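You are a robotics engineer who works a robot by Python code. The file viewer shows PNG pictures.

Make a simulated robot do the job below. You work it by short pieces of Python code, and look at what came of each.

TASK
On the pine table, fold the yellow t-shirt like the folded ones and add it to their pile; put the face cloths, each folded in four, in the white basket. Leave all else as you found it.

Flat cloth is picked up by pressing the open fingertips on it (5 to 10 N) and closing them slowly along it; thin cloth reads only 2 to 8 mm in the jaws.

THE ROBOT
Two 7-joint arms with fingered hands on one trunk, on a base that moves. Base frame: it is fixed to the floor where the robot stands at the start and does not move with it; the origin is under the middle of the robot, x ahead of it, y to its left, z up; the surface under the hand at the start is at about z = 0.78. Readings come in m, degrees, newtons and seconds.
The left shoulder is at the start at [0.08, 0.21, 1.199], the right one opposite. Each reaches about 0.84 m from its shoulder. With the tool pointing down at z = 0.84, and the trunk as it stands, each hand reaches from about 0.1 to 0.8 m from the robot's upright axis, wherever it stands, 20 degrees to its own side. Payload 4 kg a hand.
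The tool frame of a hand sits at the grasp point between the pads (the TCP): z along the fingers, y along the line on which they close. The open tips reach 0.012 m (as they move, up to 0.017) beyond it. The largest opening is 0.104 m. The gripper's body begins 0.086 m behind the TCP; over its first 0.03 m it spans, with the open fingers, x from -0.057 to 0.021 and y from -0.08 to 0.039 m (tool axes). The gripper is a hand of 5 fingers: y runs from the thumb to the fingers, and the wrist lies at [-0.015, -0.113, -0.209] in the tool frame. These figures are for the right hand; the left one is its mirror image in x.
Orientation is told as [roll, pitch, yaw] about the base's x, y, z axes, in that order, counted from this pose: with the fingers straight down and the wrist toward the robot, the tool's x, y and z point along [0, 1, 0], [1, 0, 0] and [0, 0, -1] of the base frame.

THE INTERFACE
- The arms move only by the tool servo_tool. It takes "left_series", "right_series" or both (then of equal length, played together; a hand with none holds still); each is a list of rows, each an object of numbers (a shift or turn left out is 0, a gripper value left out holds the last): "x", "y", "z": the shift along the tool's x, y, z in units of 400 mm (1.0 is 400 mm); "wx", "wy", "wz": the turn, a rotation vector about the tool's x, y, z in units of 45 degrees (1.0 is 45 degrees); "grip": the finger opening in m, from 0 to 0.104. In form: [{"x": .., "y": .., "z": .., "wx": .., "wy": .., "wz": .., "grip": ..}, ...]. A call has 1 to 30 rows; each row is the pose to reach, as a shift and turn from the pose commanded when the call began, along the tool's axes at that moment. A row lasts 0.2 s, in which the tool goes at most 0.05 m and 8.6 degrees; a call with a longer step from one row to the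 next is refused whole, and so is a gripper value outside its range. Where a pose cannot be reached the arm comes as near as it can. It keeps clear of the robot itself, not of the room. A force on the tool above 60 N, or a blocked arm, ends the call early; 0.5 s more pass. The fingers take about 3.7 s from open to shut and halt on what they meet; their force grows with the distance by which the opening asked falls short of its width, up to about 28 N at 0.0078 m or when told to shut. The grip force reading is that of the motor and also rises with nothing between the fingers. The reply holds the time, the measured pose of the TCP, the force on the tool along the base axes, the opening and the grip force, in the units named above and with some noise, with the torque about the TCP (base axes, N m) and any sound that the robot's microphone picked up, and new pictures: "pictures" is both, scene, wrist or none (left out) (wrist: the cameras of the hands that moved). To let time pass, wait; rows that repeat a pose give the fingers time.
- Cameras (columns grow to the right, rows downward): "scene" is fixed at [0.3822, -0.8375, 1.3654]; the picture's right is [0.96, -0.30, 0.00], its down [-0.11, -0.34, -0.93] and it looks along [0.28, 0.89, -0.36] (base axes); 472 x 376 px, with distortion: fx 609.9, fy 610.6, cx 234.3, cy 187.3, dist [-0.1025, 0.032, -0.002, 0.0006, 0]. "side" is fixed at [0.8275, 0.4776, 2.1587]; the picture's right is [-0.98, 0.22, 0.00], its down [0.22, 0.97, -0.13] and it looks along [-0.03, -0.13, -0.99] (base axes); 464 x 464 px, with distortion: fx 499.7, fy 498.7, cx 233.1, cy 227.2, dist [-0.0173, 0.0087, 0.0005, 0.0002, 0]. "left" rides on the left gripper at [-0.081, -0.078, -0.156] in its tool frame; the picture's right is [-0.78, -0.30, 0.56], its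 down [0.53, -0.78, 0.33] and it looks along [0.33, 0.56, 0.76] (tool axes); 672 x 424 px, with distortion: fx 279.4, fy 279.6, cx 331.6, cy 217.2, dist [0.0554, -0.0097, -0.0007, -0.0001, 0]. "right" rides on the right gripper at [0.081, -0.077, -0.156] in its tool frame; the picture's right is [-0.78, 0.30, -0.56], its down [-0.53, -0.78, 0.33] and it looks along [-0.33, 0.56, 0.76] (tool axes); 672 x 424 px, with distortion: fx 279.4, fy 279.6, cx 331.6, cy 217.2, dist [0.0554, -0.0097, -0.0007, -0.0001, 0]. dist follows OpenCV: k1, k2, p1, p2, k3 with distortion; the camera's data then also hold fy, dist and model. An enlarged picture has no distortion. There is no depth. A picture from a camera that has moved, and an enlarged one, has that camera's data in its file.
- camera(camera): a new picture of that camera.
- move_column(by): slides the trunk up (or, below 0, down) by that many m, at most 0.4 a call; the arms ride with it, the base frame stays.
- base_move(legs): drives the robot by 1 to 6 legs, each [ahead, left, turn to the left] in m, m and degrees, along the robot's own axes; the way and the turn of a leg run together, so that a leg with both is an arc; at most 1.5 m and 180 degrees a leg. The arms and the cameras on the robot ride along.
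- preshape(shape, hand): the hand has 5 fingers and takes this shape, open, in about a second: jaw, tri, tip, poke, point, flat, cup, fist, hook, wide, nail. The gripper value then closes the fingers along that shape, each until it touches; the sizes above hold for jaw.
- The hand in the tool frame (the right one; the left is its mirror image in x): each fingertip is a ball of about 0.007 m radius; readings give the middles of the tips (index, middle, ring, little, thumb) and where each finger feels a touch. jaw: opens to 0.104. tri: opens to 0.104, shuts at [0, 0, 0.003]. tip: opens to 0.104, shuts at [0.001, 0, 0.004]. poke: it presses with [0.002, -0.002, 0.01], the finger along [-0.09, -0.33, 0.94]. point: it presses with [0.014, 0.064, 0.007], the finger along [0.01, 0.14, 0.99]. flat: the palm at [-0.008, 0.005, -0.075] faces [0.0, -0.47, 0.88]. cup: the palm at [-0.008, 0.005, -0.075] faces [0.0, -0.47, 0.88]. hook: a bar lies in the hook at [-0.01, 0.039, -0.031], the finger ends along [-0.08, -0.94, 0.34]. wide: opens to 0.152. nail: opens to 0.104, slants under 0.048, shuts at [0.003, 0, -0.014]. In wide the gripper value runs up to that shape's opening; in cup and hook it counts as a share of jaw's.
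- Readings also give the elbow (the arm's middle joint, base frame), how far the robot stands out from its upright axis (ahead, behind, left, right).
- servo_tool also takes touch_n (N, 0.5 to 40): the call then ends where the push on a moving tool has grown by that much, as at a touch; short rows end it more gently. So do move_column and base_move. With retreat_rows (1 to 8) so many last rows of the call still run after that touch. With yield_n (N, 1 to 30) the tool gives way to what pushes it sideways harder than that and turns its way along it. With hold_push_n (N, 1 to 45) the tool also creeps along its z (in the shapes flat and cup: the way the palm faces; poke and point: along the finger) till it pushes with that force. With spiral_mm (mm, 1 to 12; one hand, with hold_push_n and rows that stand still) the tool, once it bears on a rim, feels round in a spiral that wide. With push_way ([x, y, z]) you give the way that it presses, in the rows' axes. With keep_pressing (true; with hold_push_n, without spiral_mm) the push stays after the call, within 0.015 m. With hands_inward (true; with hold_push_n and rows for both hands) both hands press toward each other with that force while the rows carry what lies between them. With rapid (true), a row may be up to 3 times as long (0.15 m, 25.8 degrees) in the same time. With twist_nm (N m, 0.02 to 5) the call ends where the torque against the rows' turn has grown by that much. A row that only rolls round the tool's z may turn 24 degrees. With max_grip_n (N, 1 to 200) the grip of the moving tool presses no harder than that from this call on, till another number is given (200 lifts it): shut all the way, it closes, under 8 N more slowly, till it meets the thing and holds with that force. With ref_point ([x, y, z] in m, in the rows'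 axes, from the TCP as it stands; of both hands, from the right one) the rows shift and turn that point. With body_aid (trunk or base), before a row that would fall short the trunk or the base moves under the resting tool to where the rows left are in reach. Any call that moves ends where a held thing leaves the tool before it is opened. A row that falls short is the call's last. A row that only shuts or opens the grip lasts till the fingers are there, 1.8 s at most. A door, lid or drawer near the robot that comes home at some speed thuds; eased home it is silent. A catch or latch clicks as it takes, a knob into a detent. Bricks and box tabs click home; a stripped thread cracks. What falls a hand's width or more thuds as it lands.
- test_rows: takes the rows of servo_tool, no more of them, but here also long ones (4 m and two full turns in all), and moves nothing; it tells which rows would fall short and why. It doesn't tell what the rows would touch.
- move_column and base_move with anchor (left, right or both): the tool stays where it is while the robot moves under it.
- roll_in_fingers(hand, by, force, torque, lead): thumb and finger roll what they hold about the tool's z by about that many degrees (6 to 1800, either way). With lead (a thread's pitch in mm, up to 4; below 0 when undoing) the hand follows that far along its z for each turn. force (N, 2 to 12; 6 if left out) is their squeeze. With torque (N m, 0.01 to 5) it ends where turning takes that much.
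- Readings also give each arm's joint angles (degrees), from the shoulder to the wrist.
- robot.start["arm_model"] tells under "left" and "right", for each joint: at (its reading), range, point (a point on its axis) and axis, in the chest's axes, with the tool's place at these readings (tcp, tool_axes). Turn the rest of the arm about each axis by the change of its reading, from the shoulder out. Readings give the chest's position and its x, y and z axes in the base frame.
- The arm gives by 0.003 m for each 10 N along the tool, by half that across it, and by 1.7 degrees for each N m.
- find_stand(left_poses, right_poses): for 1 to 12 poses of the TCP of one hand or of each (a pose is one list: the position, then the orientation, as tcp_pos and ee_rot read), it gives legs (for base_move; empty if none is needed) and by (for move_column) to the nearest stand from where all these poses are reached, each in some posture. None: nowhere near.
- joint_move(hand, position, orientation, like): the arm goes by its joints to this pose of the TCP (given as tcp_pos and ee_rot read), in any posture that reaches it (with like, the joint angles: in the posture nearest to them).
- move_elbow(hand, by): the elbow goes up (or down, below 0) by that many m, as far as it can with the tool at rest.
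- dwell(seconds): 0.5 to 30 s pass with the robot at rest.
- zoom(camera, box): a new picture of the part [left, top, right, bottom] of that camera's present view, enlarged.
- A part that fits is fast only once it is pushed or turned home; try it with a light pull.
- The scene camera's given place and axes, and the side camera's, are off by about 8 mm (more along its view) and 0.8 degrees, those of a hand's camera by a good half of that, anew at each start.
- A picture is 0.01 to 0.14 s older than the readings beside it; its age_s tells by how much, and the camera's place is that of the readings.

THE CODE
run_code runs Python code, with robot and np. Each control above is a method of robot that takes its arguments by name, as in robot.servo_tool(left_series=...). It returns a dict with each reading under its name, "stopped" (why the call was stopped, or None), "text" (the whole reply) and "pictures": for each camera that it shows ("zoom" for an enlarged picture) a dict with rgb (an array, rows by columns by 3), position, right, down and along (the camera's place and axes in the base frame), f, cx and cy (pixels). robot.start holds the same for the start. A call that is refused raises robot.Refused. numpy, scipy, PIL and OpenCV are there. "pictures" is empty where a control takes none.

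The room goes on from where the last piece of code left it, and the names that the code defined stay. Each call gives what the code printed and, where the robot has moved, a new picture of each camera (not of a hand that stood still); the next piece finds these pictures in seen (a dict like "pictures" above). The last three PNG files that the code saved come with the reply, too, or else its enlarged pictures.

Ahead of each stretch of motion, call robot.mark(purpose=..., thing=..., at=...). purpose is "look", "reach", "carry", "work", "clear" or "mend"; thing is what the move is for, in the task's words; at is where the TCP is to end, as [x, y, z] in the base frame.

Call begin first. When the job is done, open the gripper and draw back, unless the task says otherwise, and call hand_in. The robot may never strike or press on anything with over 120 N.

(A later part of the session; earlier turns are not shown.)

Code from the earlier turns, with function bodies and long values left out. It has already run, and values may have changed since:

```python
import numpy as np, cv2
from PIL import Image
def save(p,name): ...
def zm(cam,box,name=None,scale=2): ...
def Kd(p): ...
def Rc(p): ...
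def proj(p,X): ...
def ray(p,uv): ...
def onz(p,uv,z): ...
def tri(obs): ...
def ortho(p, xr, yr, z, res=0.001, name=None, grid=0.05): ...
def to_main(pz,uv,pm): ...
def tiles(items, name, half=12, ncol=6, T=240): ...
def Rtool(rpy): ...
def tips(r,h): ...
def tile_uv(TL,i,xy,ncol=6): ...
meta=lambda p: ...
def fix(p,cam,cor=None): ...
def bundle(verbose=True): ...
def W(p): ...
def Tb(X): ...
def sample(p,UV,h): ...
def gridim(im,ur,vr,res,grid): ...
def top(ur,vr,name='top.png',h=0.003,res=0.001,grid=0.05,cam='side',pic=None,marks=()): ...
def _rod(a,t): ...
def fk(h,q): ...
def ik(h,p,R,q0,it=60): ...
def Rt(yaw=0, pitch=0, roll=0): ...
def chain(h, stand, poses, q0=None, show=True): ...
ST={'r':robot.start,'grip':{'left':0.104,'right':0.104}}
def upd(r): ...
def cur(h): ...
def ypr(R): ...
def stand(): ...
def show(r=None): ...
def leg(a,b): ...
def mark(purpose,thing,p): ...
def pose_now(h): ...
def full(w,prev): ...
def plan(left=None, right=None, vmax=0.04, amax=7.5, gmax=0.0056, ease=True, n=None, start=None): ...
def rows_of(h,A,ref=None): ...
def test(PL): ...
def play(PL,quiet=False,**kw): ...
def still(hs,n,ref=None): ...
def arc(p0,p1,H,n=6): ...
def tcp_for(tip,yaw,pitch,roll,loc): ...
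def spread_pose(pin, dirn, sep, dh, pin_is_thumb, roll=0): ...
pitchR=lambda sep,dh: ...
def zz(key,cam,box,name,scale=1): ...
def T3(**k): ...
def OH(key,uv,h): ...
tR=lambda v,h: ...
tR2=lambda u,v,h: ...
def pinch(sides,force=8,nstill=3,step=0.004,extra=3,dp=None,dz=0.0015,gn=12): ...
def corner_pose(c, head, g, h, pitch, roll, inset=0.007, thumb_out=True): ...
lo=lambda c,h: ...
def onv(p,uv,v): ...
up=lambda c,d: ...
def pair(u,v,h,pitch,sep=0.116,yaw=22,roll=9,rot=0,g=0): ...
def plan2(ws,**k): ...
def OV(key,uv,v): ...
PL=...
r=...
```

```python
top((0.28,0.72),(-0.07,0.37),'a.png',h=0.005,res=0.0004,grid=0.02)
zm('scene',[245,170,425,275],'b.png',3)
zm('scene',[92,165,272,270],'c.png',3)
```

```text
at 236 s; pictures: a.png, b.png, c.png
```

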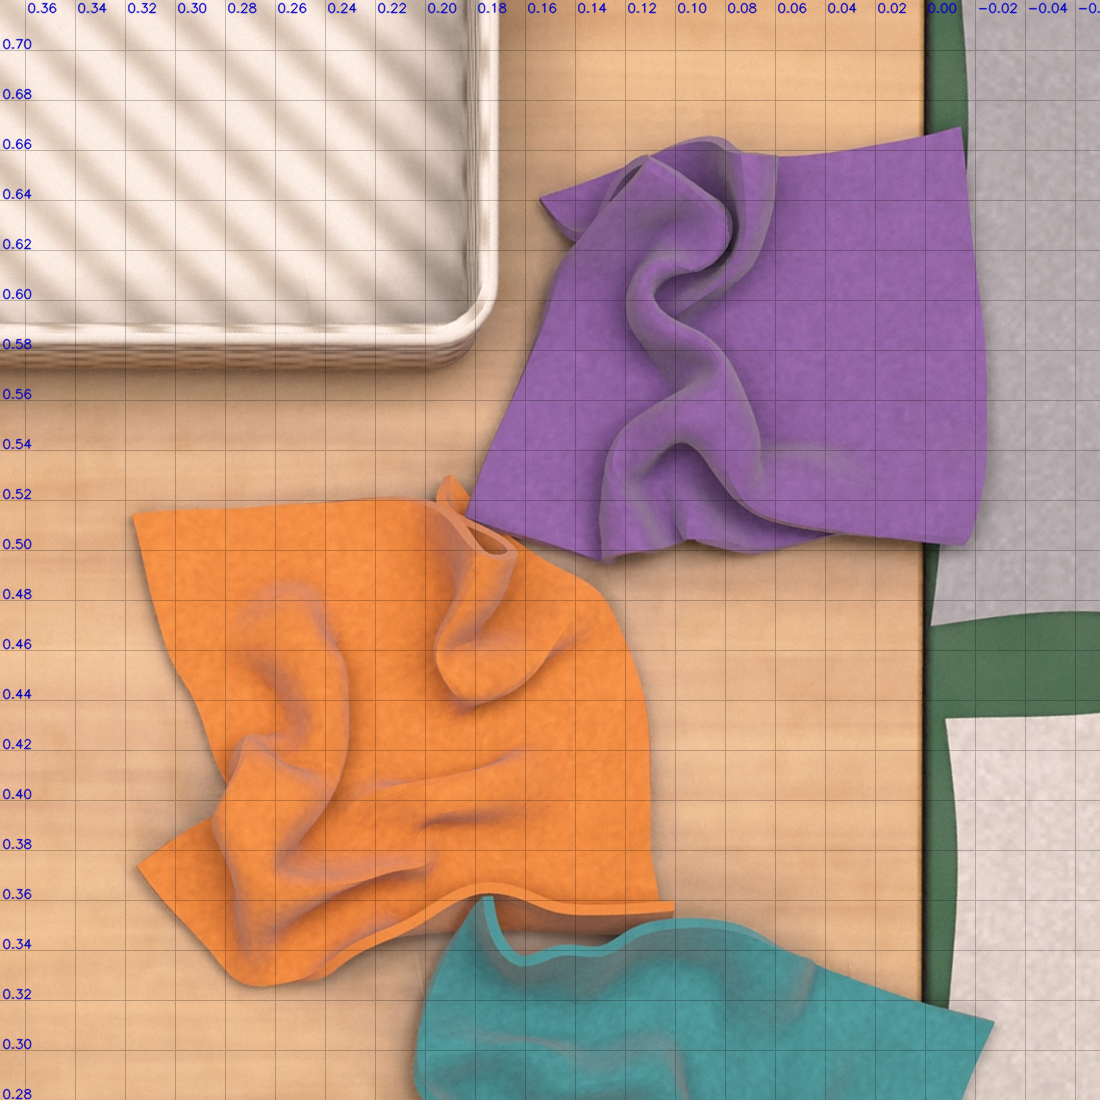

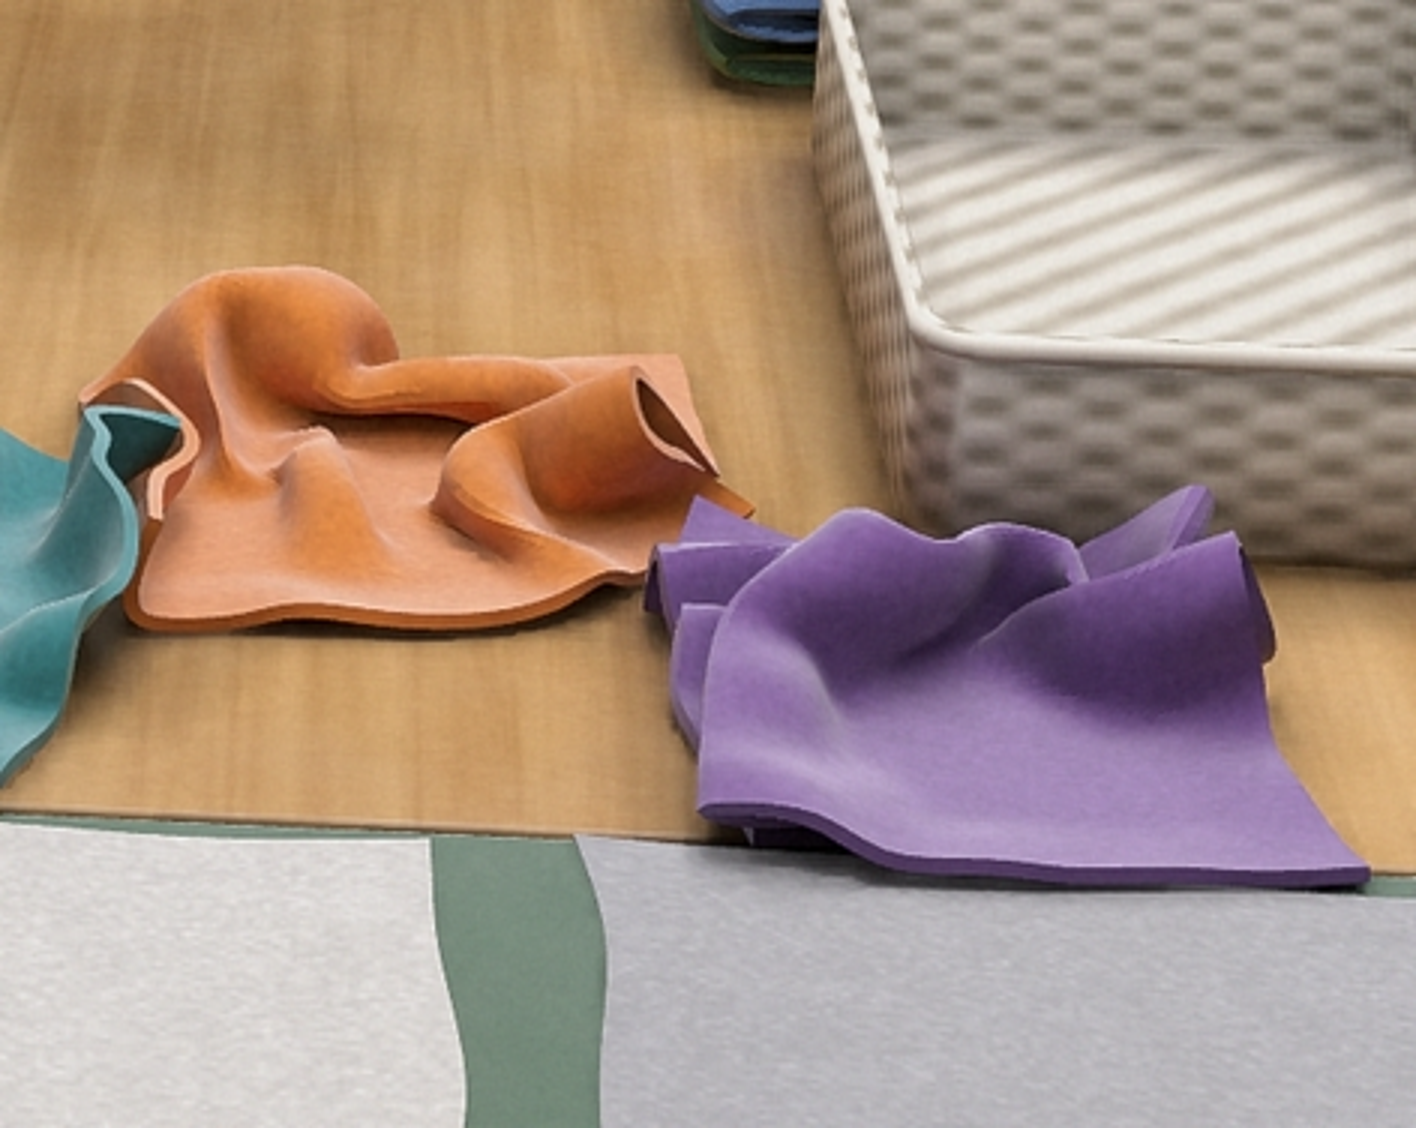

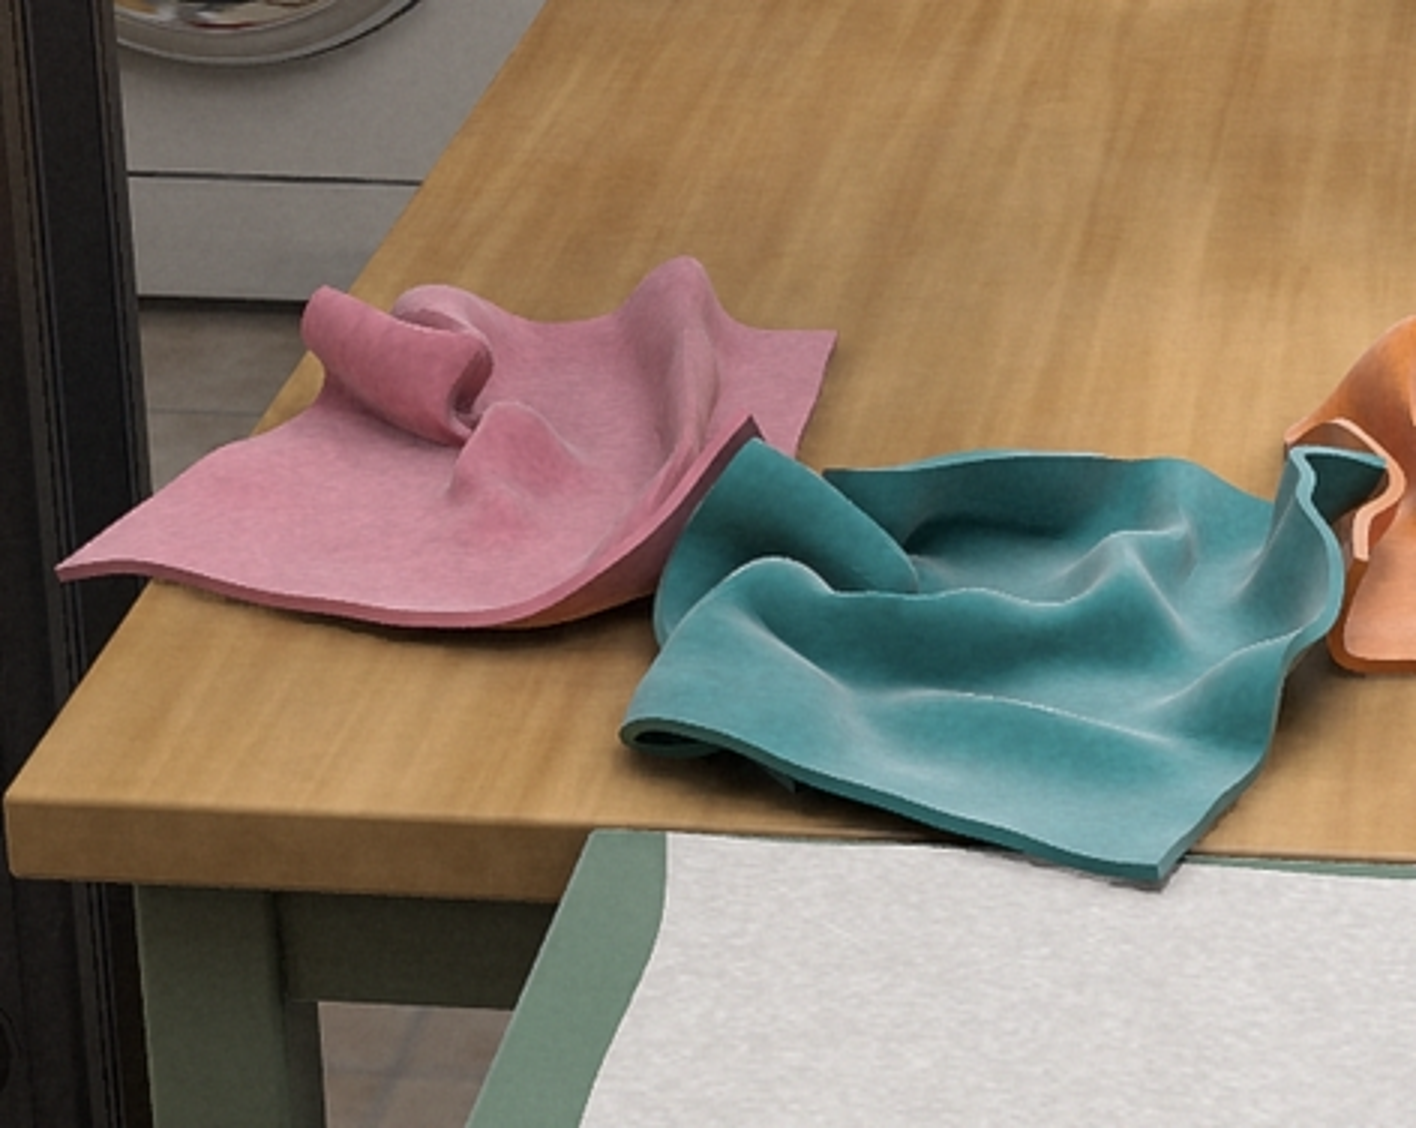

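```python
def ev(h,st,poses):
    o=chain(h,st,poses,q0=ST['r'][h+'_joint angles'],show=False)
    sh=np.array([st[0]+0.08,st[1]+(0.21 if h=='left' else -0.21),st[3]-0.78])
    return ' '.join('%s%3.0f/%.2f'%('!' if e>0.004 else ' ',mg,np.linalg.norm(pts[5]-sh)) for q,e,mg,pts in o)
R_=[(0.36,0.295,0.28,10,0,30),(0.54,0.295,0.145,20,0,25),(0.47,0.295,0.10,35,20,10),(0.40,0.295,0.025,45,10,0),(0.45,0.40,0.02,90,0,0),(0.55,0.35,0.2,45,20,0),(0.74,0.28,0.14,0,40,0),(0.66,0.28,0.075,0,35,0),(0.74,0.44,0.14,0,40,0),(0.66,0.44,0.075,0,35,0)]
for bu in (-0.032,-0.08,-0.13,-0.2):
    for cz in (1.2,1.28,1.36,1.44):
        print(bu,cz,ev('right',(bu,0.398,0,cz),R_))
```

```text
-0.032 1.2   19/0.22   55/0.43   44/0.35   29/0.33   49/0.47   57/0.39   52/0.51   66/0.47   31/0.56   49/0.52
-0.032 1.28   20/0.23   59/0.45   47/0.40   54/0.39   51/0.51   61/0.41   37/0.55   51/0.52    6/0.59   30/0.56
-0.032 1.36   25/0.26   60/0.49   48/0.45   58/0.45   35/0.55   69/0.45    7/0.59   27/0.57 !  0/0.60 !  0/0.60
-0.032 1.44   24/0.30   21/0.54   48/0.51   43/0.52 !  0/0.60   41/0.49 !  0/0.60 !  0/0.60 !  0/0.60 !  0/0.60
-0.08 1.2   29/0.27   55/0.48   56/0.39   51/0.37   46/0.51   60/0.44   33/0.56   53/0.51 !  0/0.60   32/0.56
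-0.08 1.28   29/0.27   57/0.50   58/0.43   57/0.42   38/0.55   65/0.46    9/0.59   35/0.55 !  0/0.60 !  0/0.60
-0.08 1.36   35/0.30   45/0.53   62/0.48   62/0.48    9/0.59   61/0.49 !  0/0.60 !  0/0.60 !  0/0.60 !  0/0.60
-0.08 1.44   32/0.34   23/0.57   41/0.54   41/0.54 !  0/0.60   46/0.53 !  0/0.60 !  0/0.60 !  0/0.60 !  0/0.60
-0.13 1.2   40/0.32   47/0.53   66/0.44   59/0.41   33/0.56   61/0.49 !  0/0.60   34/0.56 !  0/0.60 !  0/0.60
-0.13 1.28   40/0.32   38/0.55   65/0.48   66/0.46   10/0.59   55/0.51 !  0/0.60    3/0.60 !  0/0.60 !  0/0.60
-0.13 1.36   45/0.34   22/0.58   49/0.52   53/0.51 !  0/0.60   44/0.53 !  0/0.60 !  0/0.60 !  0/0.60 !  0/0.60
-0.13 1.44   42/0.38 !  0/0.60   23/0.58   25/0.57 !  0/0.60   25/0.57 !  0/0.60 !  0/0.60 !  0/0.60 !  0/0.60
-0.2 1.2   45/0.39    1/0.60   55/0.50   63/0.47 !  0/0.60   32/0.56 !  0/0.60 !  0/0.60 !  0/0.60 !  0/0.60
-0.2 1.28   50/0.39 !  0/0.60   43/0.54   52/0.51 !  0/0.60   24/0.57 !  0/0.60 !  0/0.60 !  0/0.60 !  0/0.60
-0.2 1.36   58/0.41 !  0/0.60   21/0.58   30/0.56 !  0/0.60 !  0/0.60 !  0/0.60 !  0/0.60 !  0/0.60 !  0/0.60
-0.2 1.44   59/0.44 !  0/0.60 !  0/0.60 !  0/0.60 !  0/0.60 !  0/0.60 !  0/0.60 !  0/0.60 !  0/0.60 !  0/0.60
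at 236 s; pictures: none, as the robot has not moved
```

```python
pm=fix(robot.camera(camera='side')['pictures']['side'],'side'); print(proj(pm,W([[0.357,0.10,0.02],[0.374,0.316,0.0]])))
zz('t','side',[185,205,270,300],'a.png',2)
zz('s','scene',[245,180,305,240],'b.png',2)
```

```text
[[226.49028987 218.43914224]
 [207.22551278 294.65244662]]
at 236 s; pictures: a.png, b.png
```

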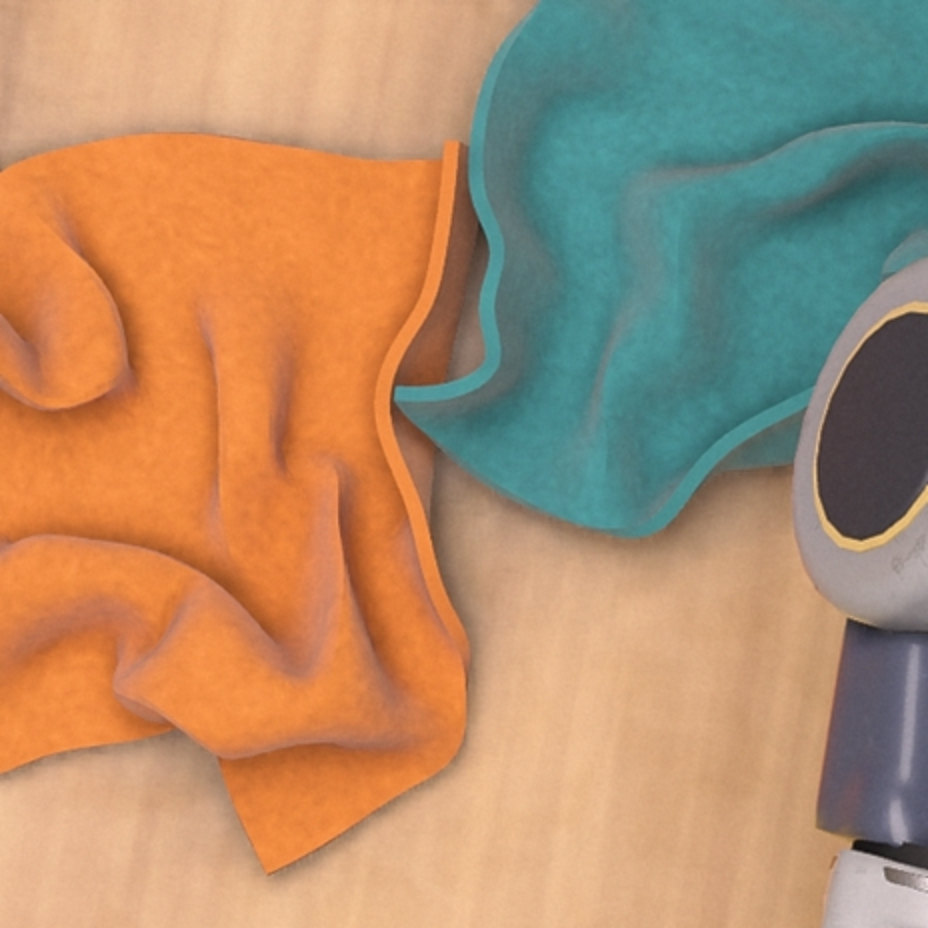

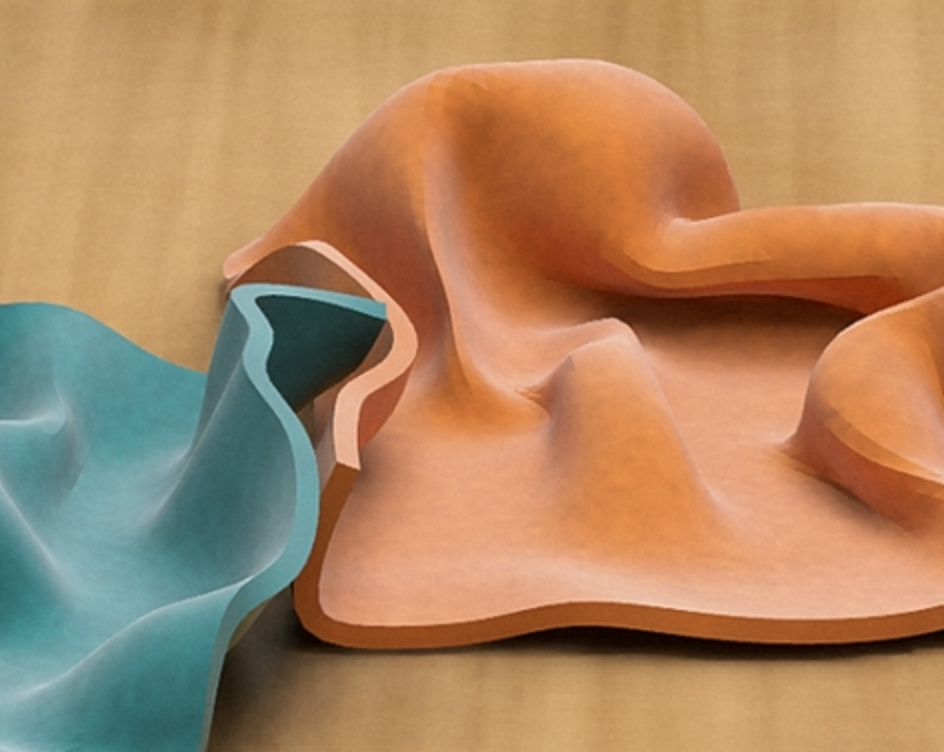

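```python
T3(t=(453,141),s=(348,465))   # orange NR corner
T3(t=(397,394),s=(387,312))   # teal FL corner
T3(t=(385,400),s=(408,335))   # orange edge
T3(t=(476,160),s=(308,490))   # teal edge
T3(t=(490,360),s=(243,291))
print(OH('t',(269,874),0.005),OH('t',(455,760),0.005),OH('t',(222,758),0.005))
T3(t=(240,750),s=(440,68)); T3(t=(115,685),s=(690,110))
print(OV('s',(320,640),0.105))
```

```text
[0.3566 0.1053 0.0384] [np.float64(0.0003), np.float64(0.0003)]
[0.3602 0.178  0.0362] [np.float64(0.0005), np.float64(0.0005)]
[0.3638 0.1798 0.031 ] [np.float64(0.0008), np.float64(0.0008)]
[0.3496 0.1086 0.0318] [np.float64(0.0003), np.float64(0.0003)]
[0.3354 0.165  0.0448] [np.float64(0.0002), np.float64(0.0002)]
[0.37324987 0.31529509 0.005     ] [0.32691232 0.27495783 0.005     ] [0.39203511 0.28547723 0.005     ]
[0.3759 0.2824 0.0439] [np.float64(0.0093), np.float64(0.0093)]
[0.4188 0.2709 0.0412] [np.float64(0.0037), np.float64(0.0037)]
[0.35269719 0.105      0.00483179]
at 236 s; pictures: none, as the robot has not moved
```

```python
palmL=(0.008,0.005,-0.075)
pat=lambda h: tcp_for((0.578,0.668,h),-3,28,0,palmL)+(0.104,)
pre=(0.364,0.126,0.075,0,0,0,0.02)
ST['grip']['left']=0.104
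PL=plan(left=[pat(0.135),pat(0.092)],right=[(0.39,0.25,0.14,6,8,0,0.024),pre],vmax=0.045)
r=test(PL)
print(pose_now('left'),np.round(pat(0.135),3))
```

```text
rows 13 | every row is in reach
left fingertips at the last pose, as now bent (base frame): [[1.26, 0.686, 0.813], [1.268, 0.7, 0.813], [1.275, 0.716, 0.816], [1.277, 0.731, 0.829], [1.219, 0.712, 0.788]]
right fingertips at the last pose, as now bent (base frame): [[0.839, 0.298, 0.85], [0.832, 0.282, 0.85], [0.827, 0.267, 0.853], [0.823, 0.251, 0.865], [0.786, 0.313, 0.85]]
[  0.41981241   0.74412528   0.1614     -18.3         37.9
  -2.8          0.104     ] [ 0.608  0.658  0.066 -3.    28.     0.     0.104]
at 236 s; pictures: scene, side
```

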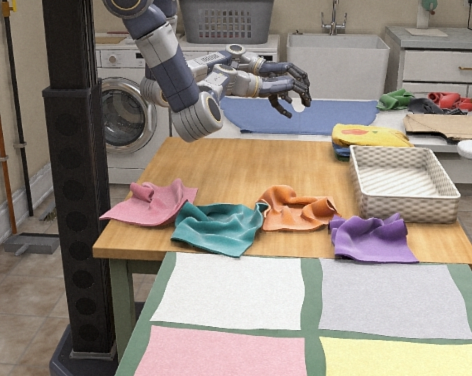

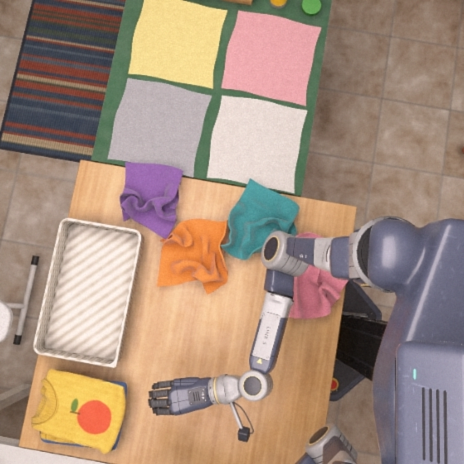

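```python
mark('work','yellow t-shirt',pat(0.075))
r=upd(robot.preshape(shape='flat',hand='left'))
print(r['left_fingertips'],r['left_finger_gap'])
tp=np.array(r['left_fingertips']); p=pat(0.092); print((np.array(p[:3])+tp@Rt(*p[3:6]).T).round(3))
low=(np.array(p[:3])+tp@Rt(*p[3:6]).T)[:,2].min()
if low>0.085:
    PL=plan(left=[pat(0.135),pat(0.095)],right=[(0.39,0.25,0.14,6,8,0,0.024),pre],vmax=0.045)
    r=play(PL)
    zm('scene',[280,80,440,180],'a.png',2)
```

```text
[[-0.0106, 0.0944, -0.0223], [0.0106, 0.0991, -0.0118], [0.0319, 0.0943, -0.0195], [0.0533, 0.0702, -0.0295], [-0.0472, 0.0533, -0.0453]] 0.096
[[0.681 0.644 0.087]
 [0.691 0.665 0.08 ]
 [0.684 0.686 0.085]
 [0.659 0.709 0.082]
 [0.632 0.61  0.088]]
at 237 s; pictures: scene, left, side
```

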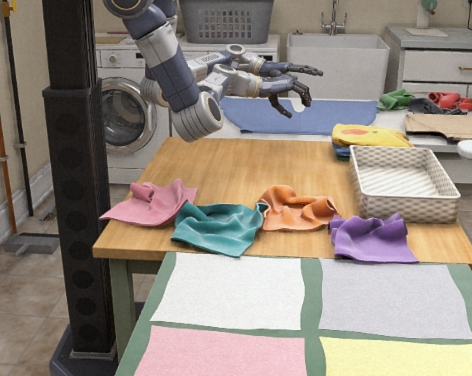

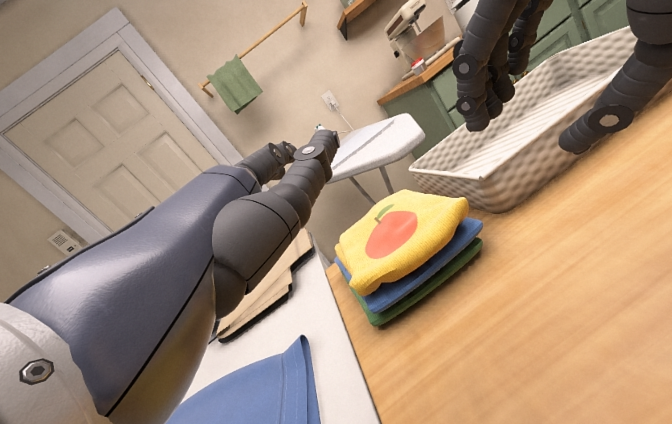

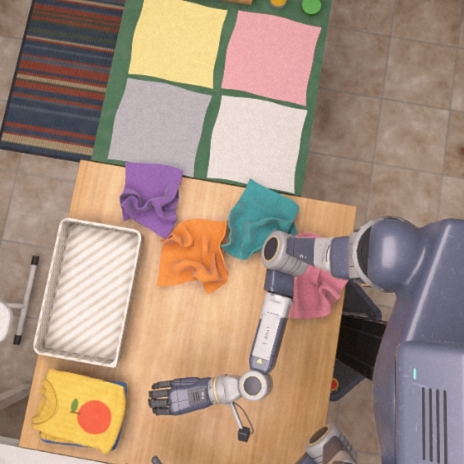

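```python
pat=lambda h: tcp_for((0.575,0.668,h),-3,33,0,palmL)+(0.104,)
PL=plan(left=[pat(0.135),pat(0.092)],right=[(0.39,0.25,0.14,6,8,0,0.024),pre],vmax=0.045)
r=play(PL,quiet=True)
r=play(still(['left'],9),hold_push_n=10)
zm('scene',[280,80,440,180],'a.png',2)
zm('right',[230,120,470,330],'b.png',2)
```

```text
stopped: None | t 242.9
left uvh [ 0.6146  0.6575 -0.0029] ypr [-2.9 33.4 -0.3] F [1.3 0.5 5.4] gap 0.096 gf 0.1 q [38.0, 32.4, -70.1, 43.3, 52.9, 10.2, -16.0] elb [0.14 0.73 0.24]
right uvh [0.364  0.1259 0.0739] ypr [-0.2 -0.1  0.2] F [3.3 0.5 0.7] gap 0.0214 gf 0.1 q [98.4, 58.3, -127.3, 112.7, 16.0, -46.3, 50.3] elb [ 0.02 -0.07  0.35]
  > left_mean force: [2.08, -0.34, 1.53]
  > right_mean force: [3.24, -0.78, 0.66]
  > left joints allow a turn about the tool's z of: [80.0, 0.0]
stand [-0.032  0.398  3.4    1.279]
at 243 s; pictures: scene, right, left, side, a.png, b.png
```

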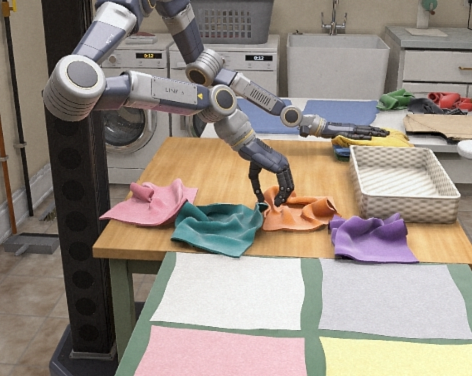

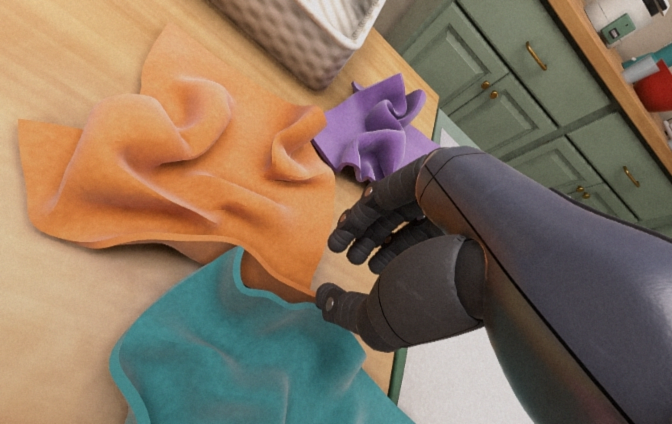

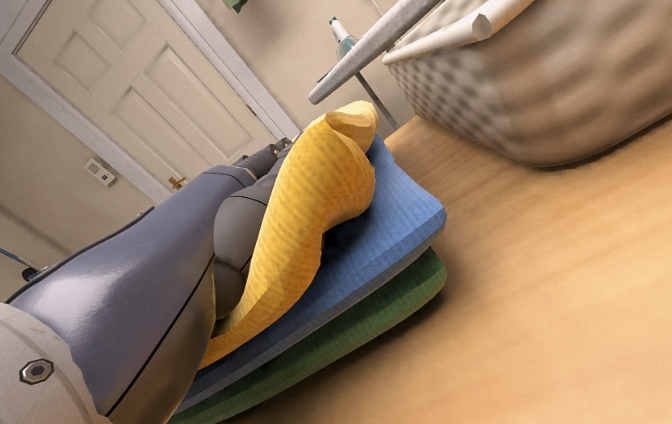

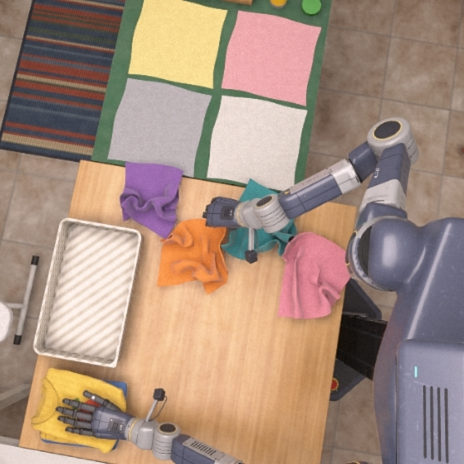

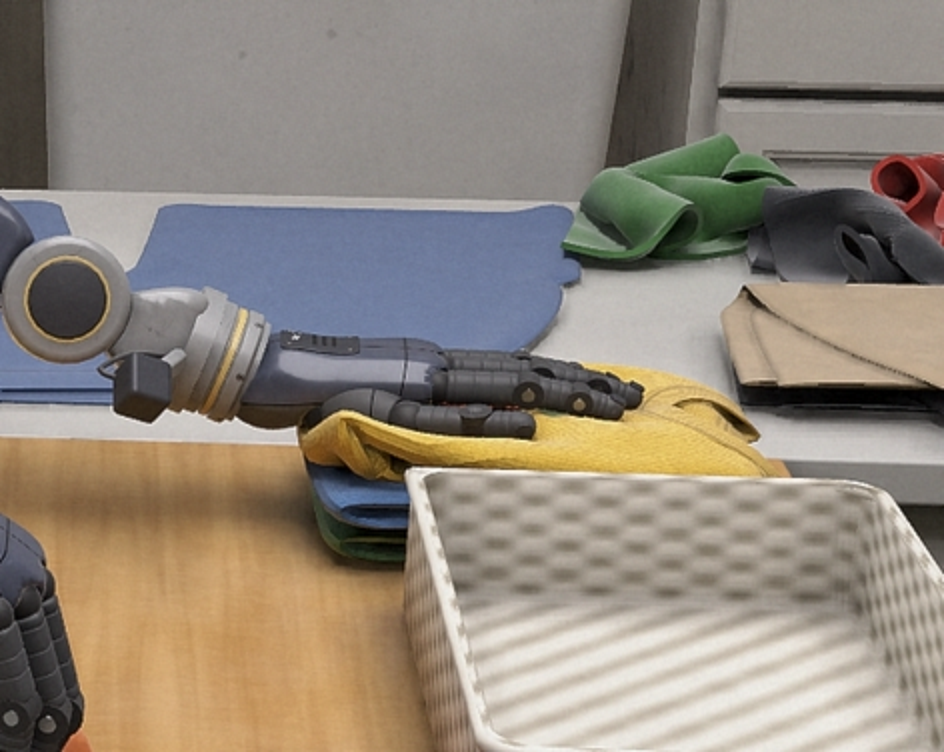

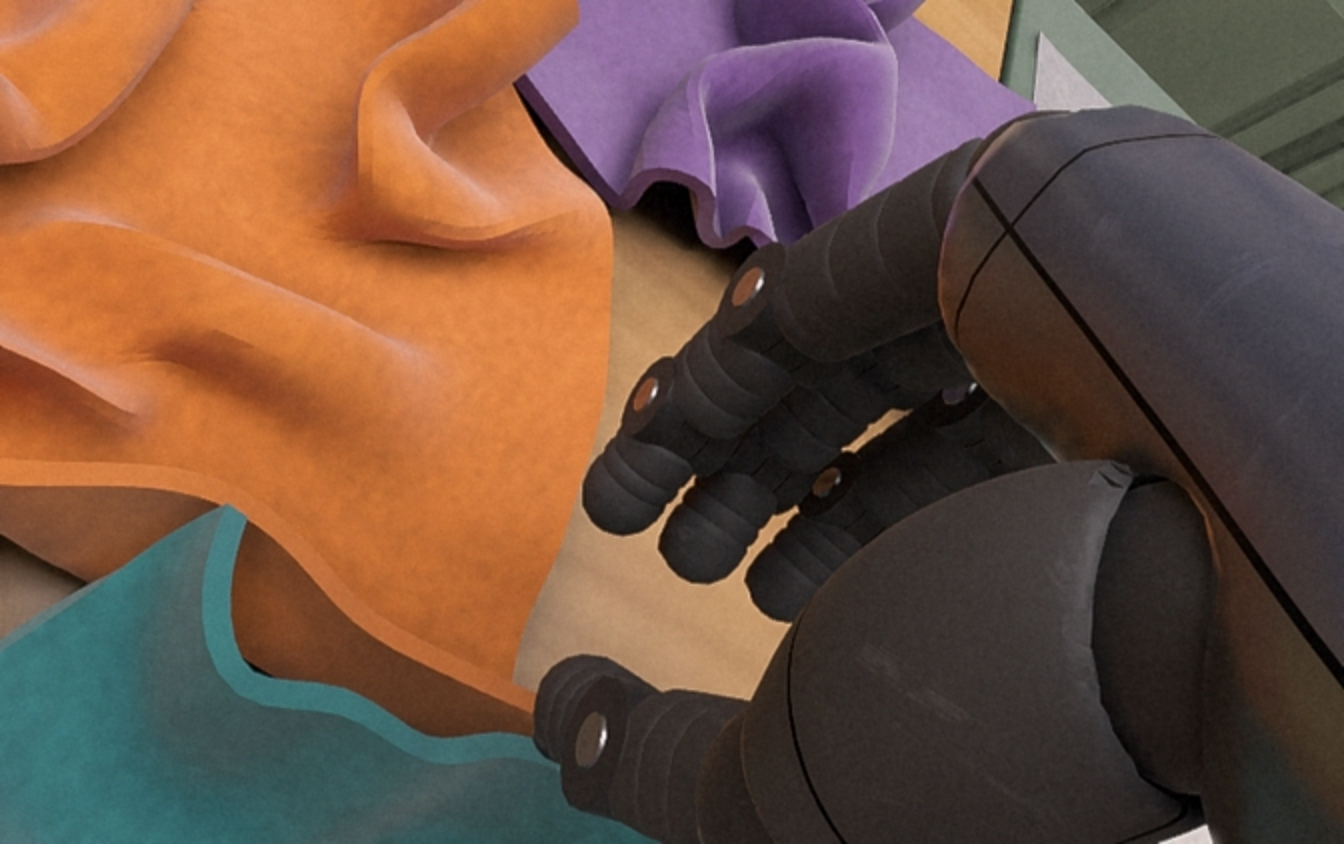

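```python
zz('r','right',[230,120,470,330],'b.png',2)
for uv,h in (((520,697),0.038),((430,652),0.036),((360,615),0.034),((500,742),0.035),((440,750),0.038),((350,703),0.041),((232,510),0.036)): print(uv,OH('r',uv,h).round(4))
print(Tb(tips(ST['r'],'right')).round(4))
```

```text
(520, 697) [0.3549 0.1208 0.038 ]
(430, 652) [0.3549 0.1388 0.036 ]
(360, 615) [0.3554 0.1522 0.034 ]
(500, 742) [0.3472 0.12   0.035 ]
(440, 750) [0.3405 0.1312 0.038 ]
(350, 703) [0.3397 0.1496 0.041 ]
(232, 510) [0.3597 0.1797 0.036 ]
[[0.3806 0.1318 0.0705]
 [0.3817 0.1151 0.07  ]
 [0.382  0.0986 0.0737]
 [0.3837 0.0827 0.0863]
 [0.3459 0.1257 0.0707]]
at 243 s; pictures: b.png
```

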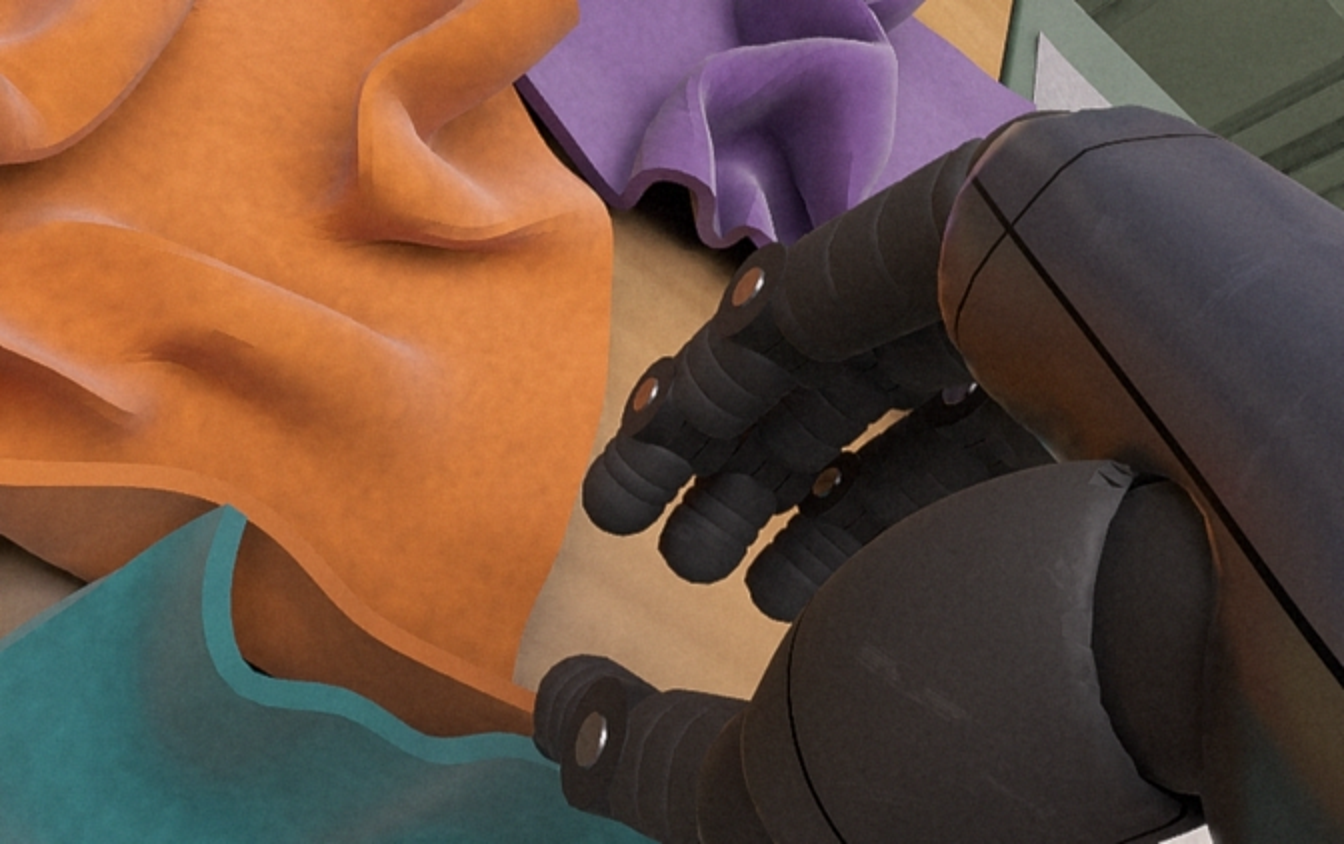

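```python
mark('reach','orange face cloth',(0.356,0.13,0.027))
pl=pose_now('left')
PL=plan(left=[(pl[0]-0.003,pl[1],pl[2]+0.035),(0.56,0.655,0.09,-5,28,-8),(0.50,0.64,0.14,-8,20,-25)],right=[(0.365,0.130,0.048),(0.3645,0.130,0.034),(0.364,0.130,0.027)],vmax=0.03)
r=play(PL,quiet=True)
zm('right',[230,150,470,360],'a.png',1)
PL=plan(right=[(0.3555,0.130,0.027,0,0,0,0.004),(0.3555,0.130,0.027,0,0,0,0.0)],ease=False)
PL['right']=np.vstack([PL['right'],PL['right'][-1:],PL['right'][-1:]])
r=play(PL,max_grip_n=12)
zm('right',[230,150,470,360],'b.png',2)
zm('scene',[300,80,440,180],'c.png',2)
```

```text
stopped: None | t 247.2
left uvh [0.5007 0.6388 0.1378] ypr [ -8.   19.8 -24.7] F [ 2.1 -2.   2.7] gap 0.0 gf 0.1 q [63.7, 20.9, -54.0, 85.3, 63.9, -54.9, -28.9] elb [0.06 0.7  0.21]
right uvh [0.3555 0.1302 0.0267] ypr [0.3 0.3 0.2] F [2.1 0.3 2.2] gap 0.0056 gf 12.2 q [98.0, 56.0, -134.5, 106.1, 6.0, -39.8, 58.1] elb [ 0.02 -0.06  0.34]
  > left_mean force: [1.18, -2.71, 2.7]
  > right_mean force: [2.19, -0.54, 2.23]
  > right joints allow a turn about the tool's z of: [100.0, -40.0]
stand [-0.032  0.398  3.4    1.279]
at 247 s; pictures: scene, right, left, side, a.png, b.png, c.png
```

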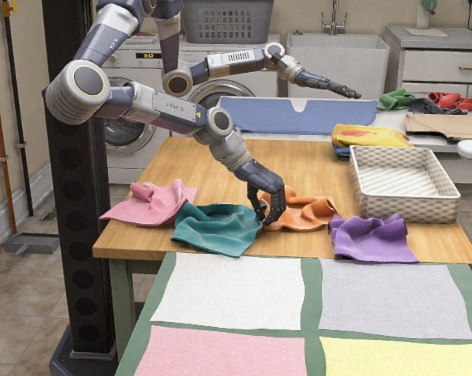

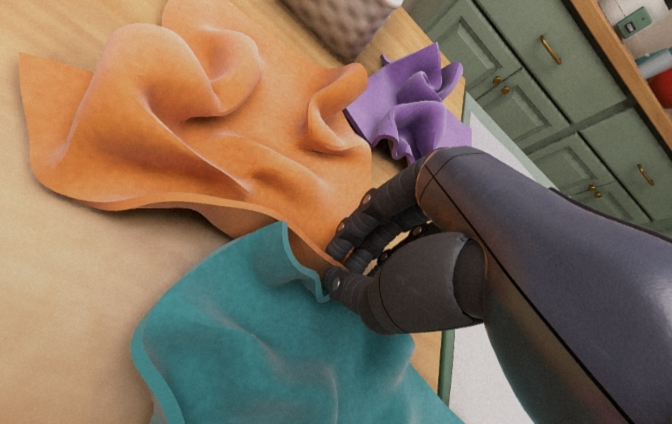

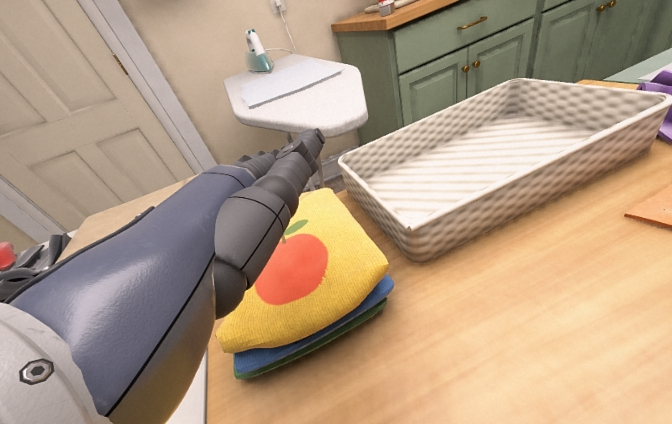

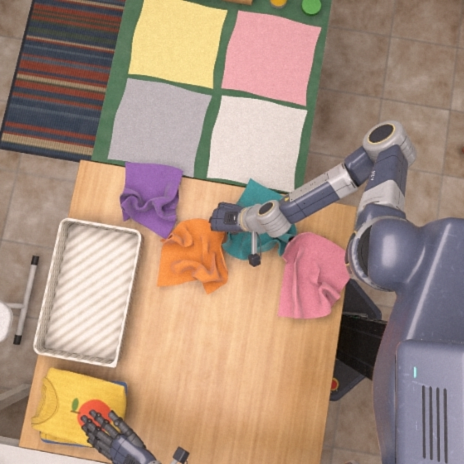

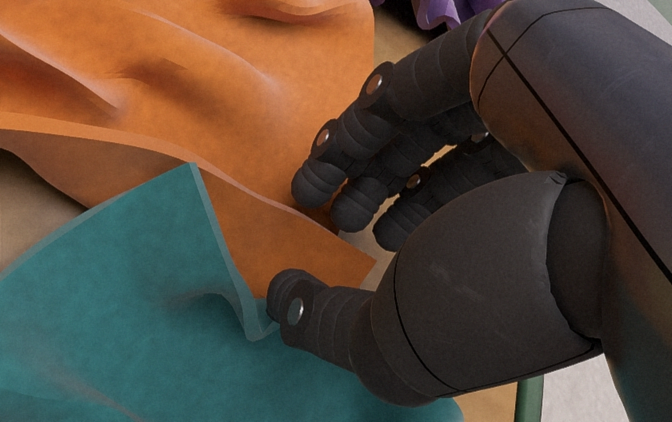

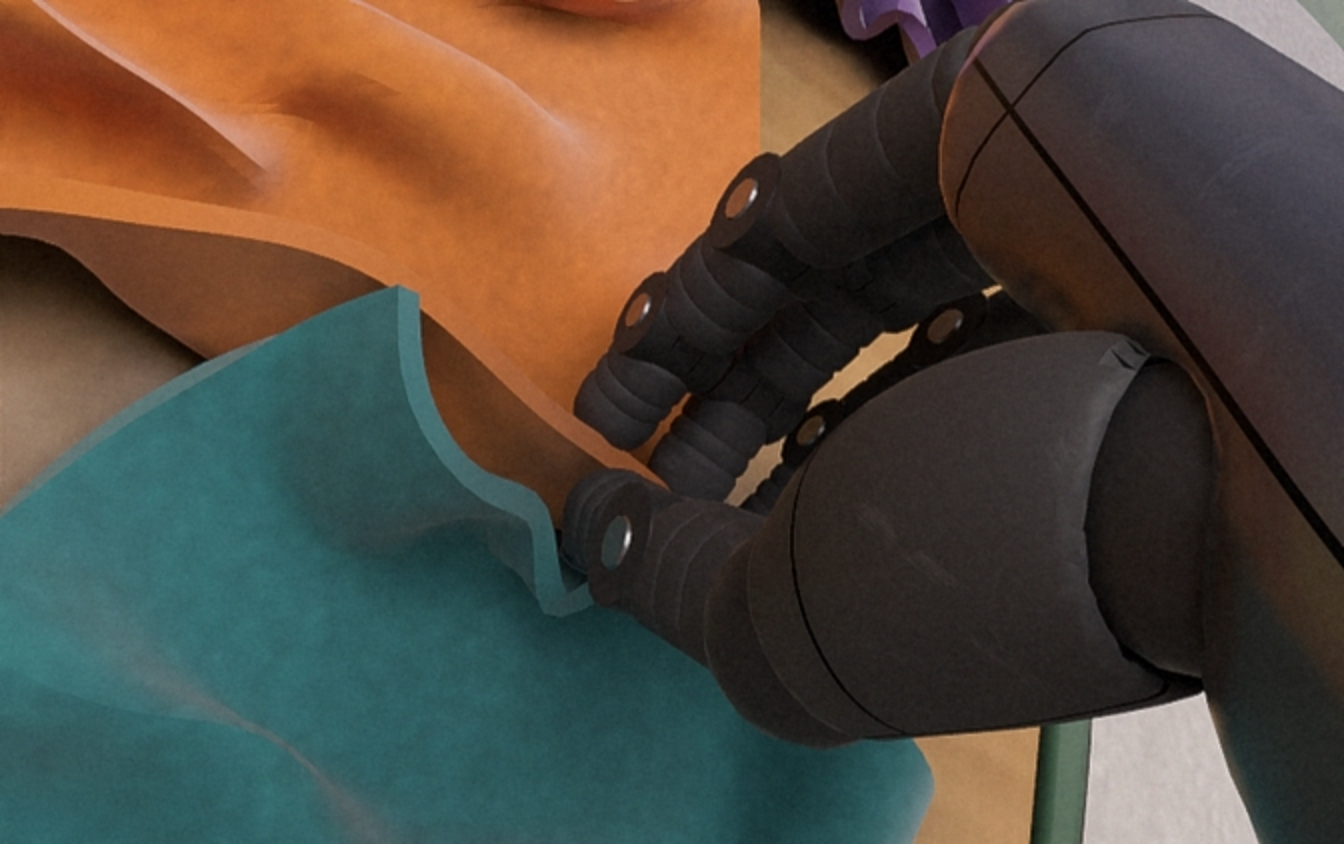

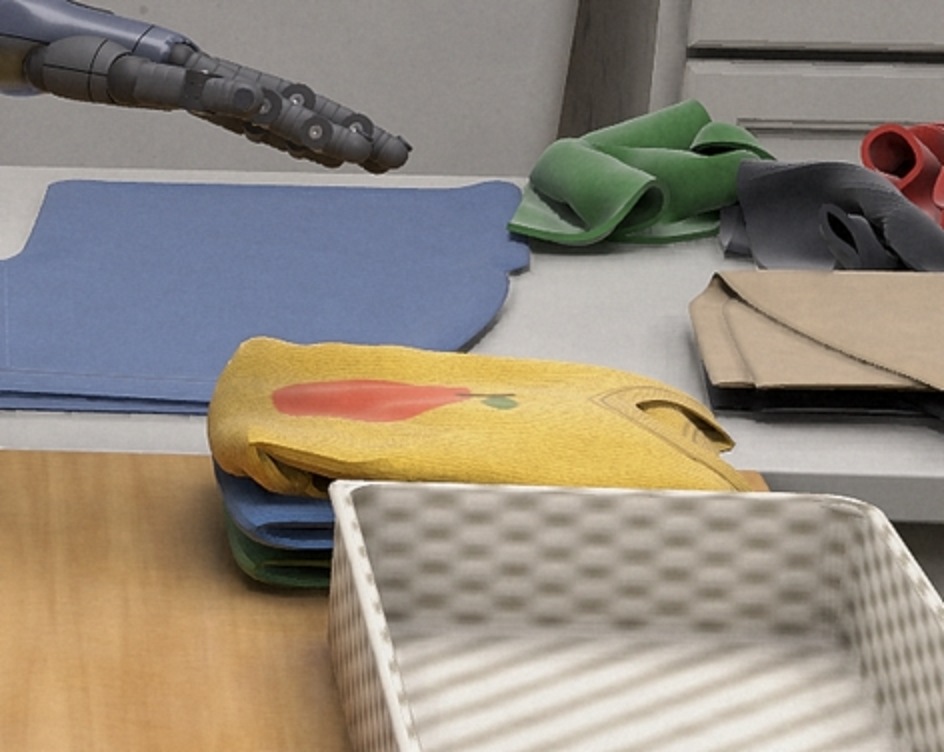

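```python
mark('carry','orange face cloth',(0.47,0.37,0.375))
r=upd(robot.preshape(shape='jaw',hand='left')); ST['grip']['left']=0.104
PL=plan(right=[(0.375,0.14,0.11,0,5,0),(0.42,0.21,0.26,5,12,-5),(0.47,0.37,0.375,8,18,-10)],left=[(0.49,0.63,0.14,-8,16,-35,0.09),(0.48,0.61,0.145,-5,10,-55,0.07),(0.47,0.59,0.15,0,5,-70,0.055)],vmax=0.04)
r=test(PL)
if 'every row' in r['text']:
    r=play(PL)
    zm('scene',[200,0,400,220],'a.png',2)
```

```text
rows 14 | every row is in reach
left fingertips at the last pose, as now bent (base frame): [[1.134, 0.666, 0.938], [1.144, 0.668, 0.923], [1.148, 0.677, 0.908], [1.156, 0.701, 0.9], [1.033, 0.707, 0.931]]
right fingertips at the last pose, as now bent (base frame): [[1.014, 0.489, 1.154], [1.008, 0.475, 1.156], [1.0, 0.461, 1.159], [0.993, 0.449, 1.175], [0.997, 0.489, 1.15]]
stopped: None | t 252.2
left uvh [0.47   0.5916 0.1496] ypr [ -0.    4.8 -70.1] F [ 2.  -2.1  1.1] gap 0.0555 gf 0.0 q [59.1, 20.7, -46.8, 68.7, 94.0, -68.6, -18.4] elb [0.06 0.7  0.21]
right uvh [0.4707 0.3696 0.3739] ypr [  7.9  18.  -10.1] F [0.9 0.8 2.1] gap 0.0054 gf 12.0 q [21.2, 83.3, -76.3, 113.1, 31.3, -103.4, 68.9] elb [0.33 0.08 0.46]
  > left joints allow a turn about the tool's z of: [60.0, -150.0]
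  > right joints allow a turn about the tool's z of: [70.0, -200.0]
stand [-0.032  0.398  3.4    1.279]
at 252 s; pictures: scene, right, left, side, a.png
```

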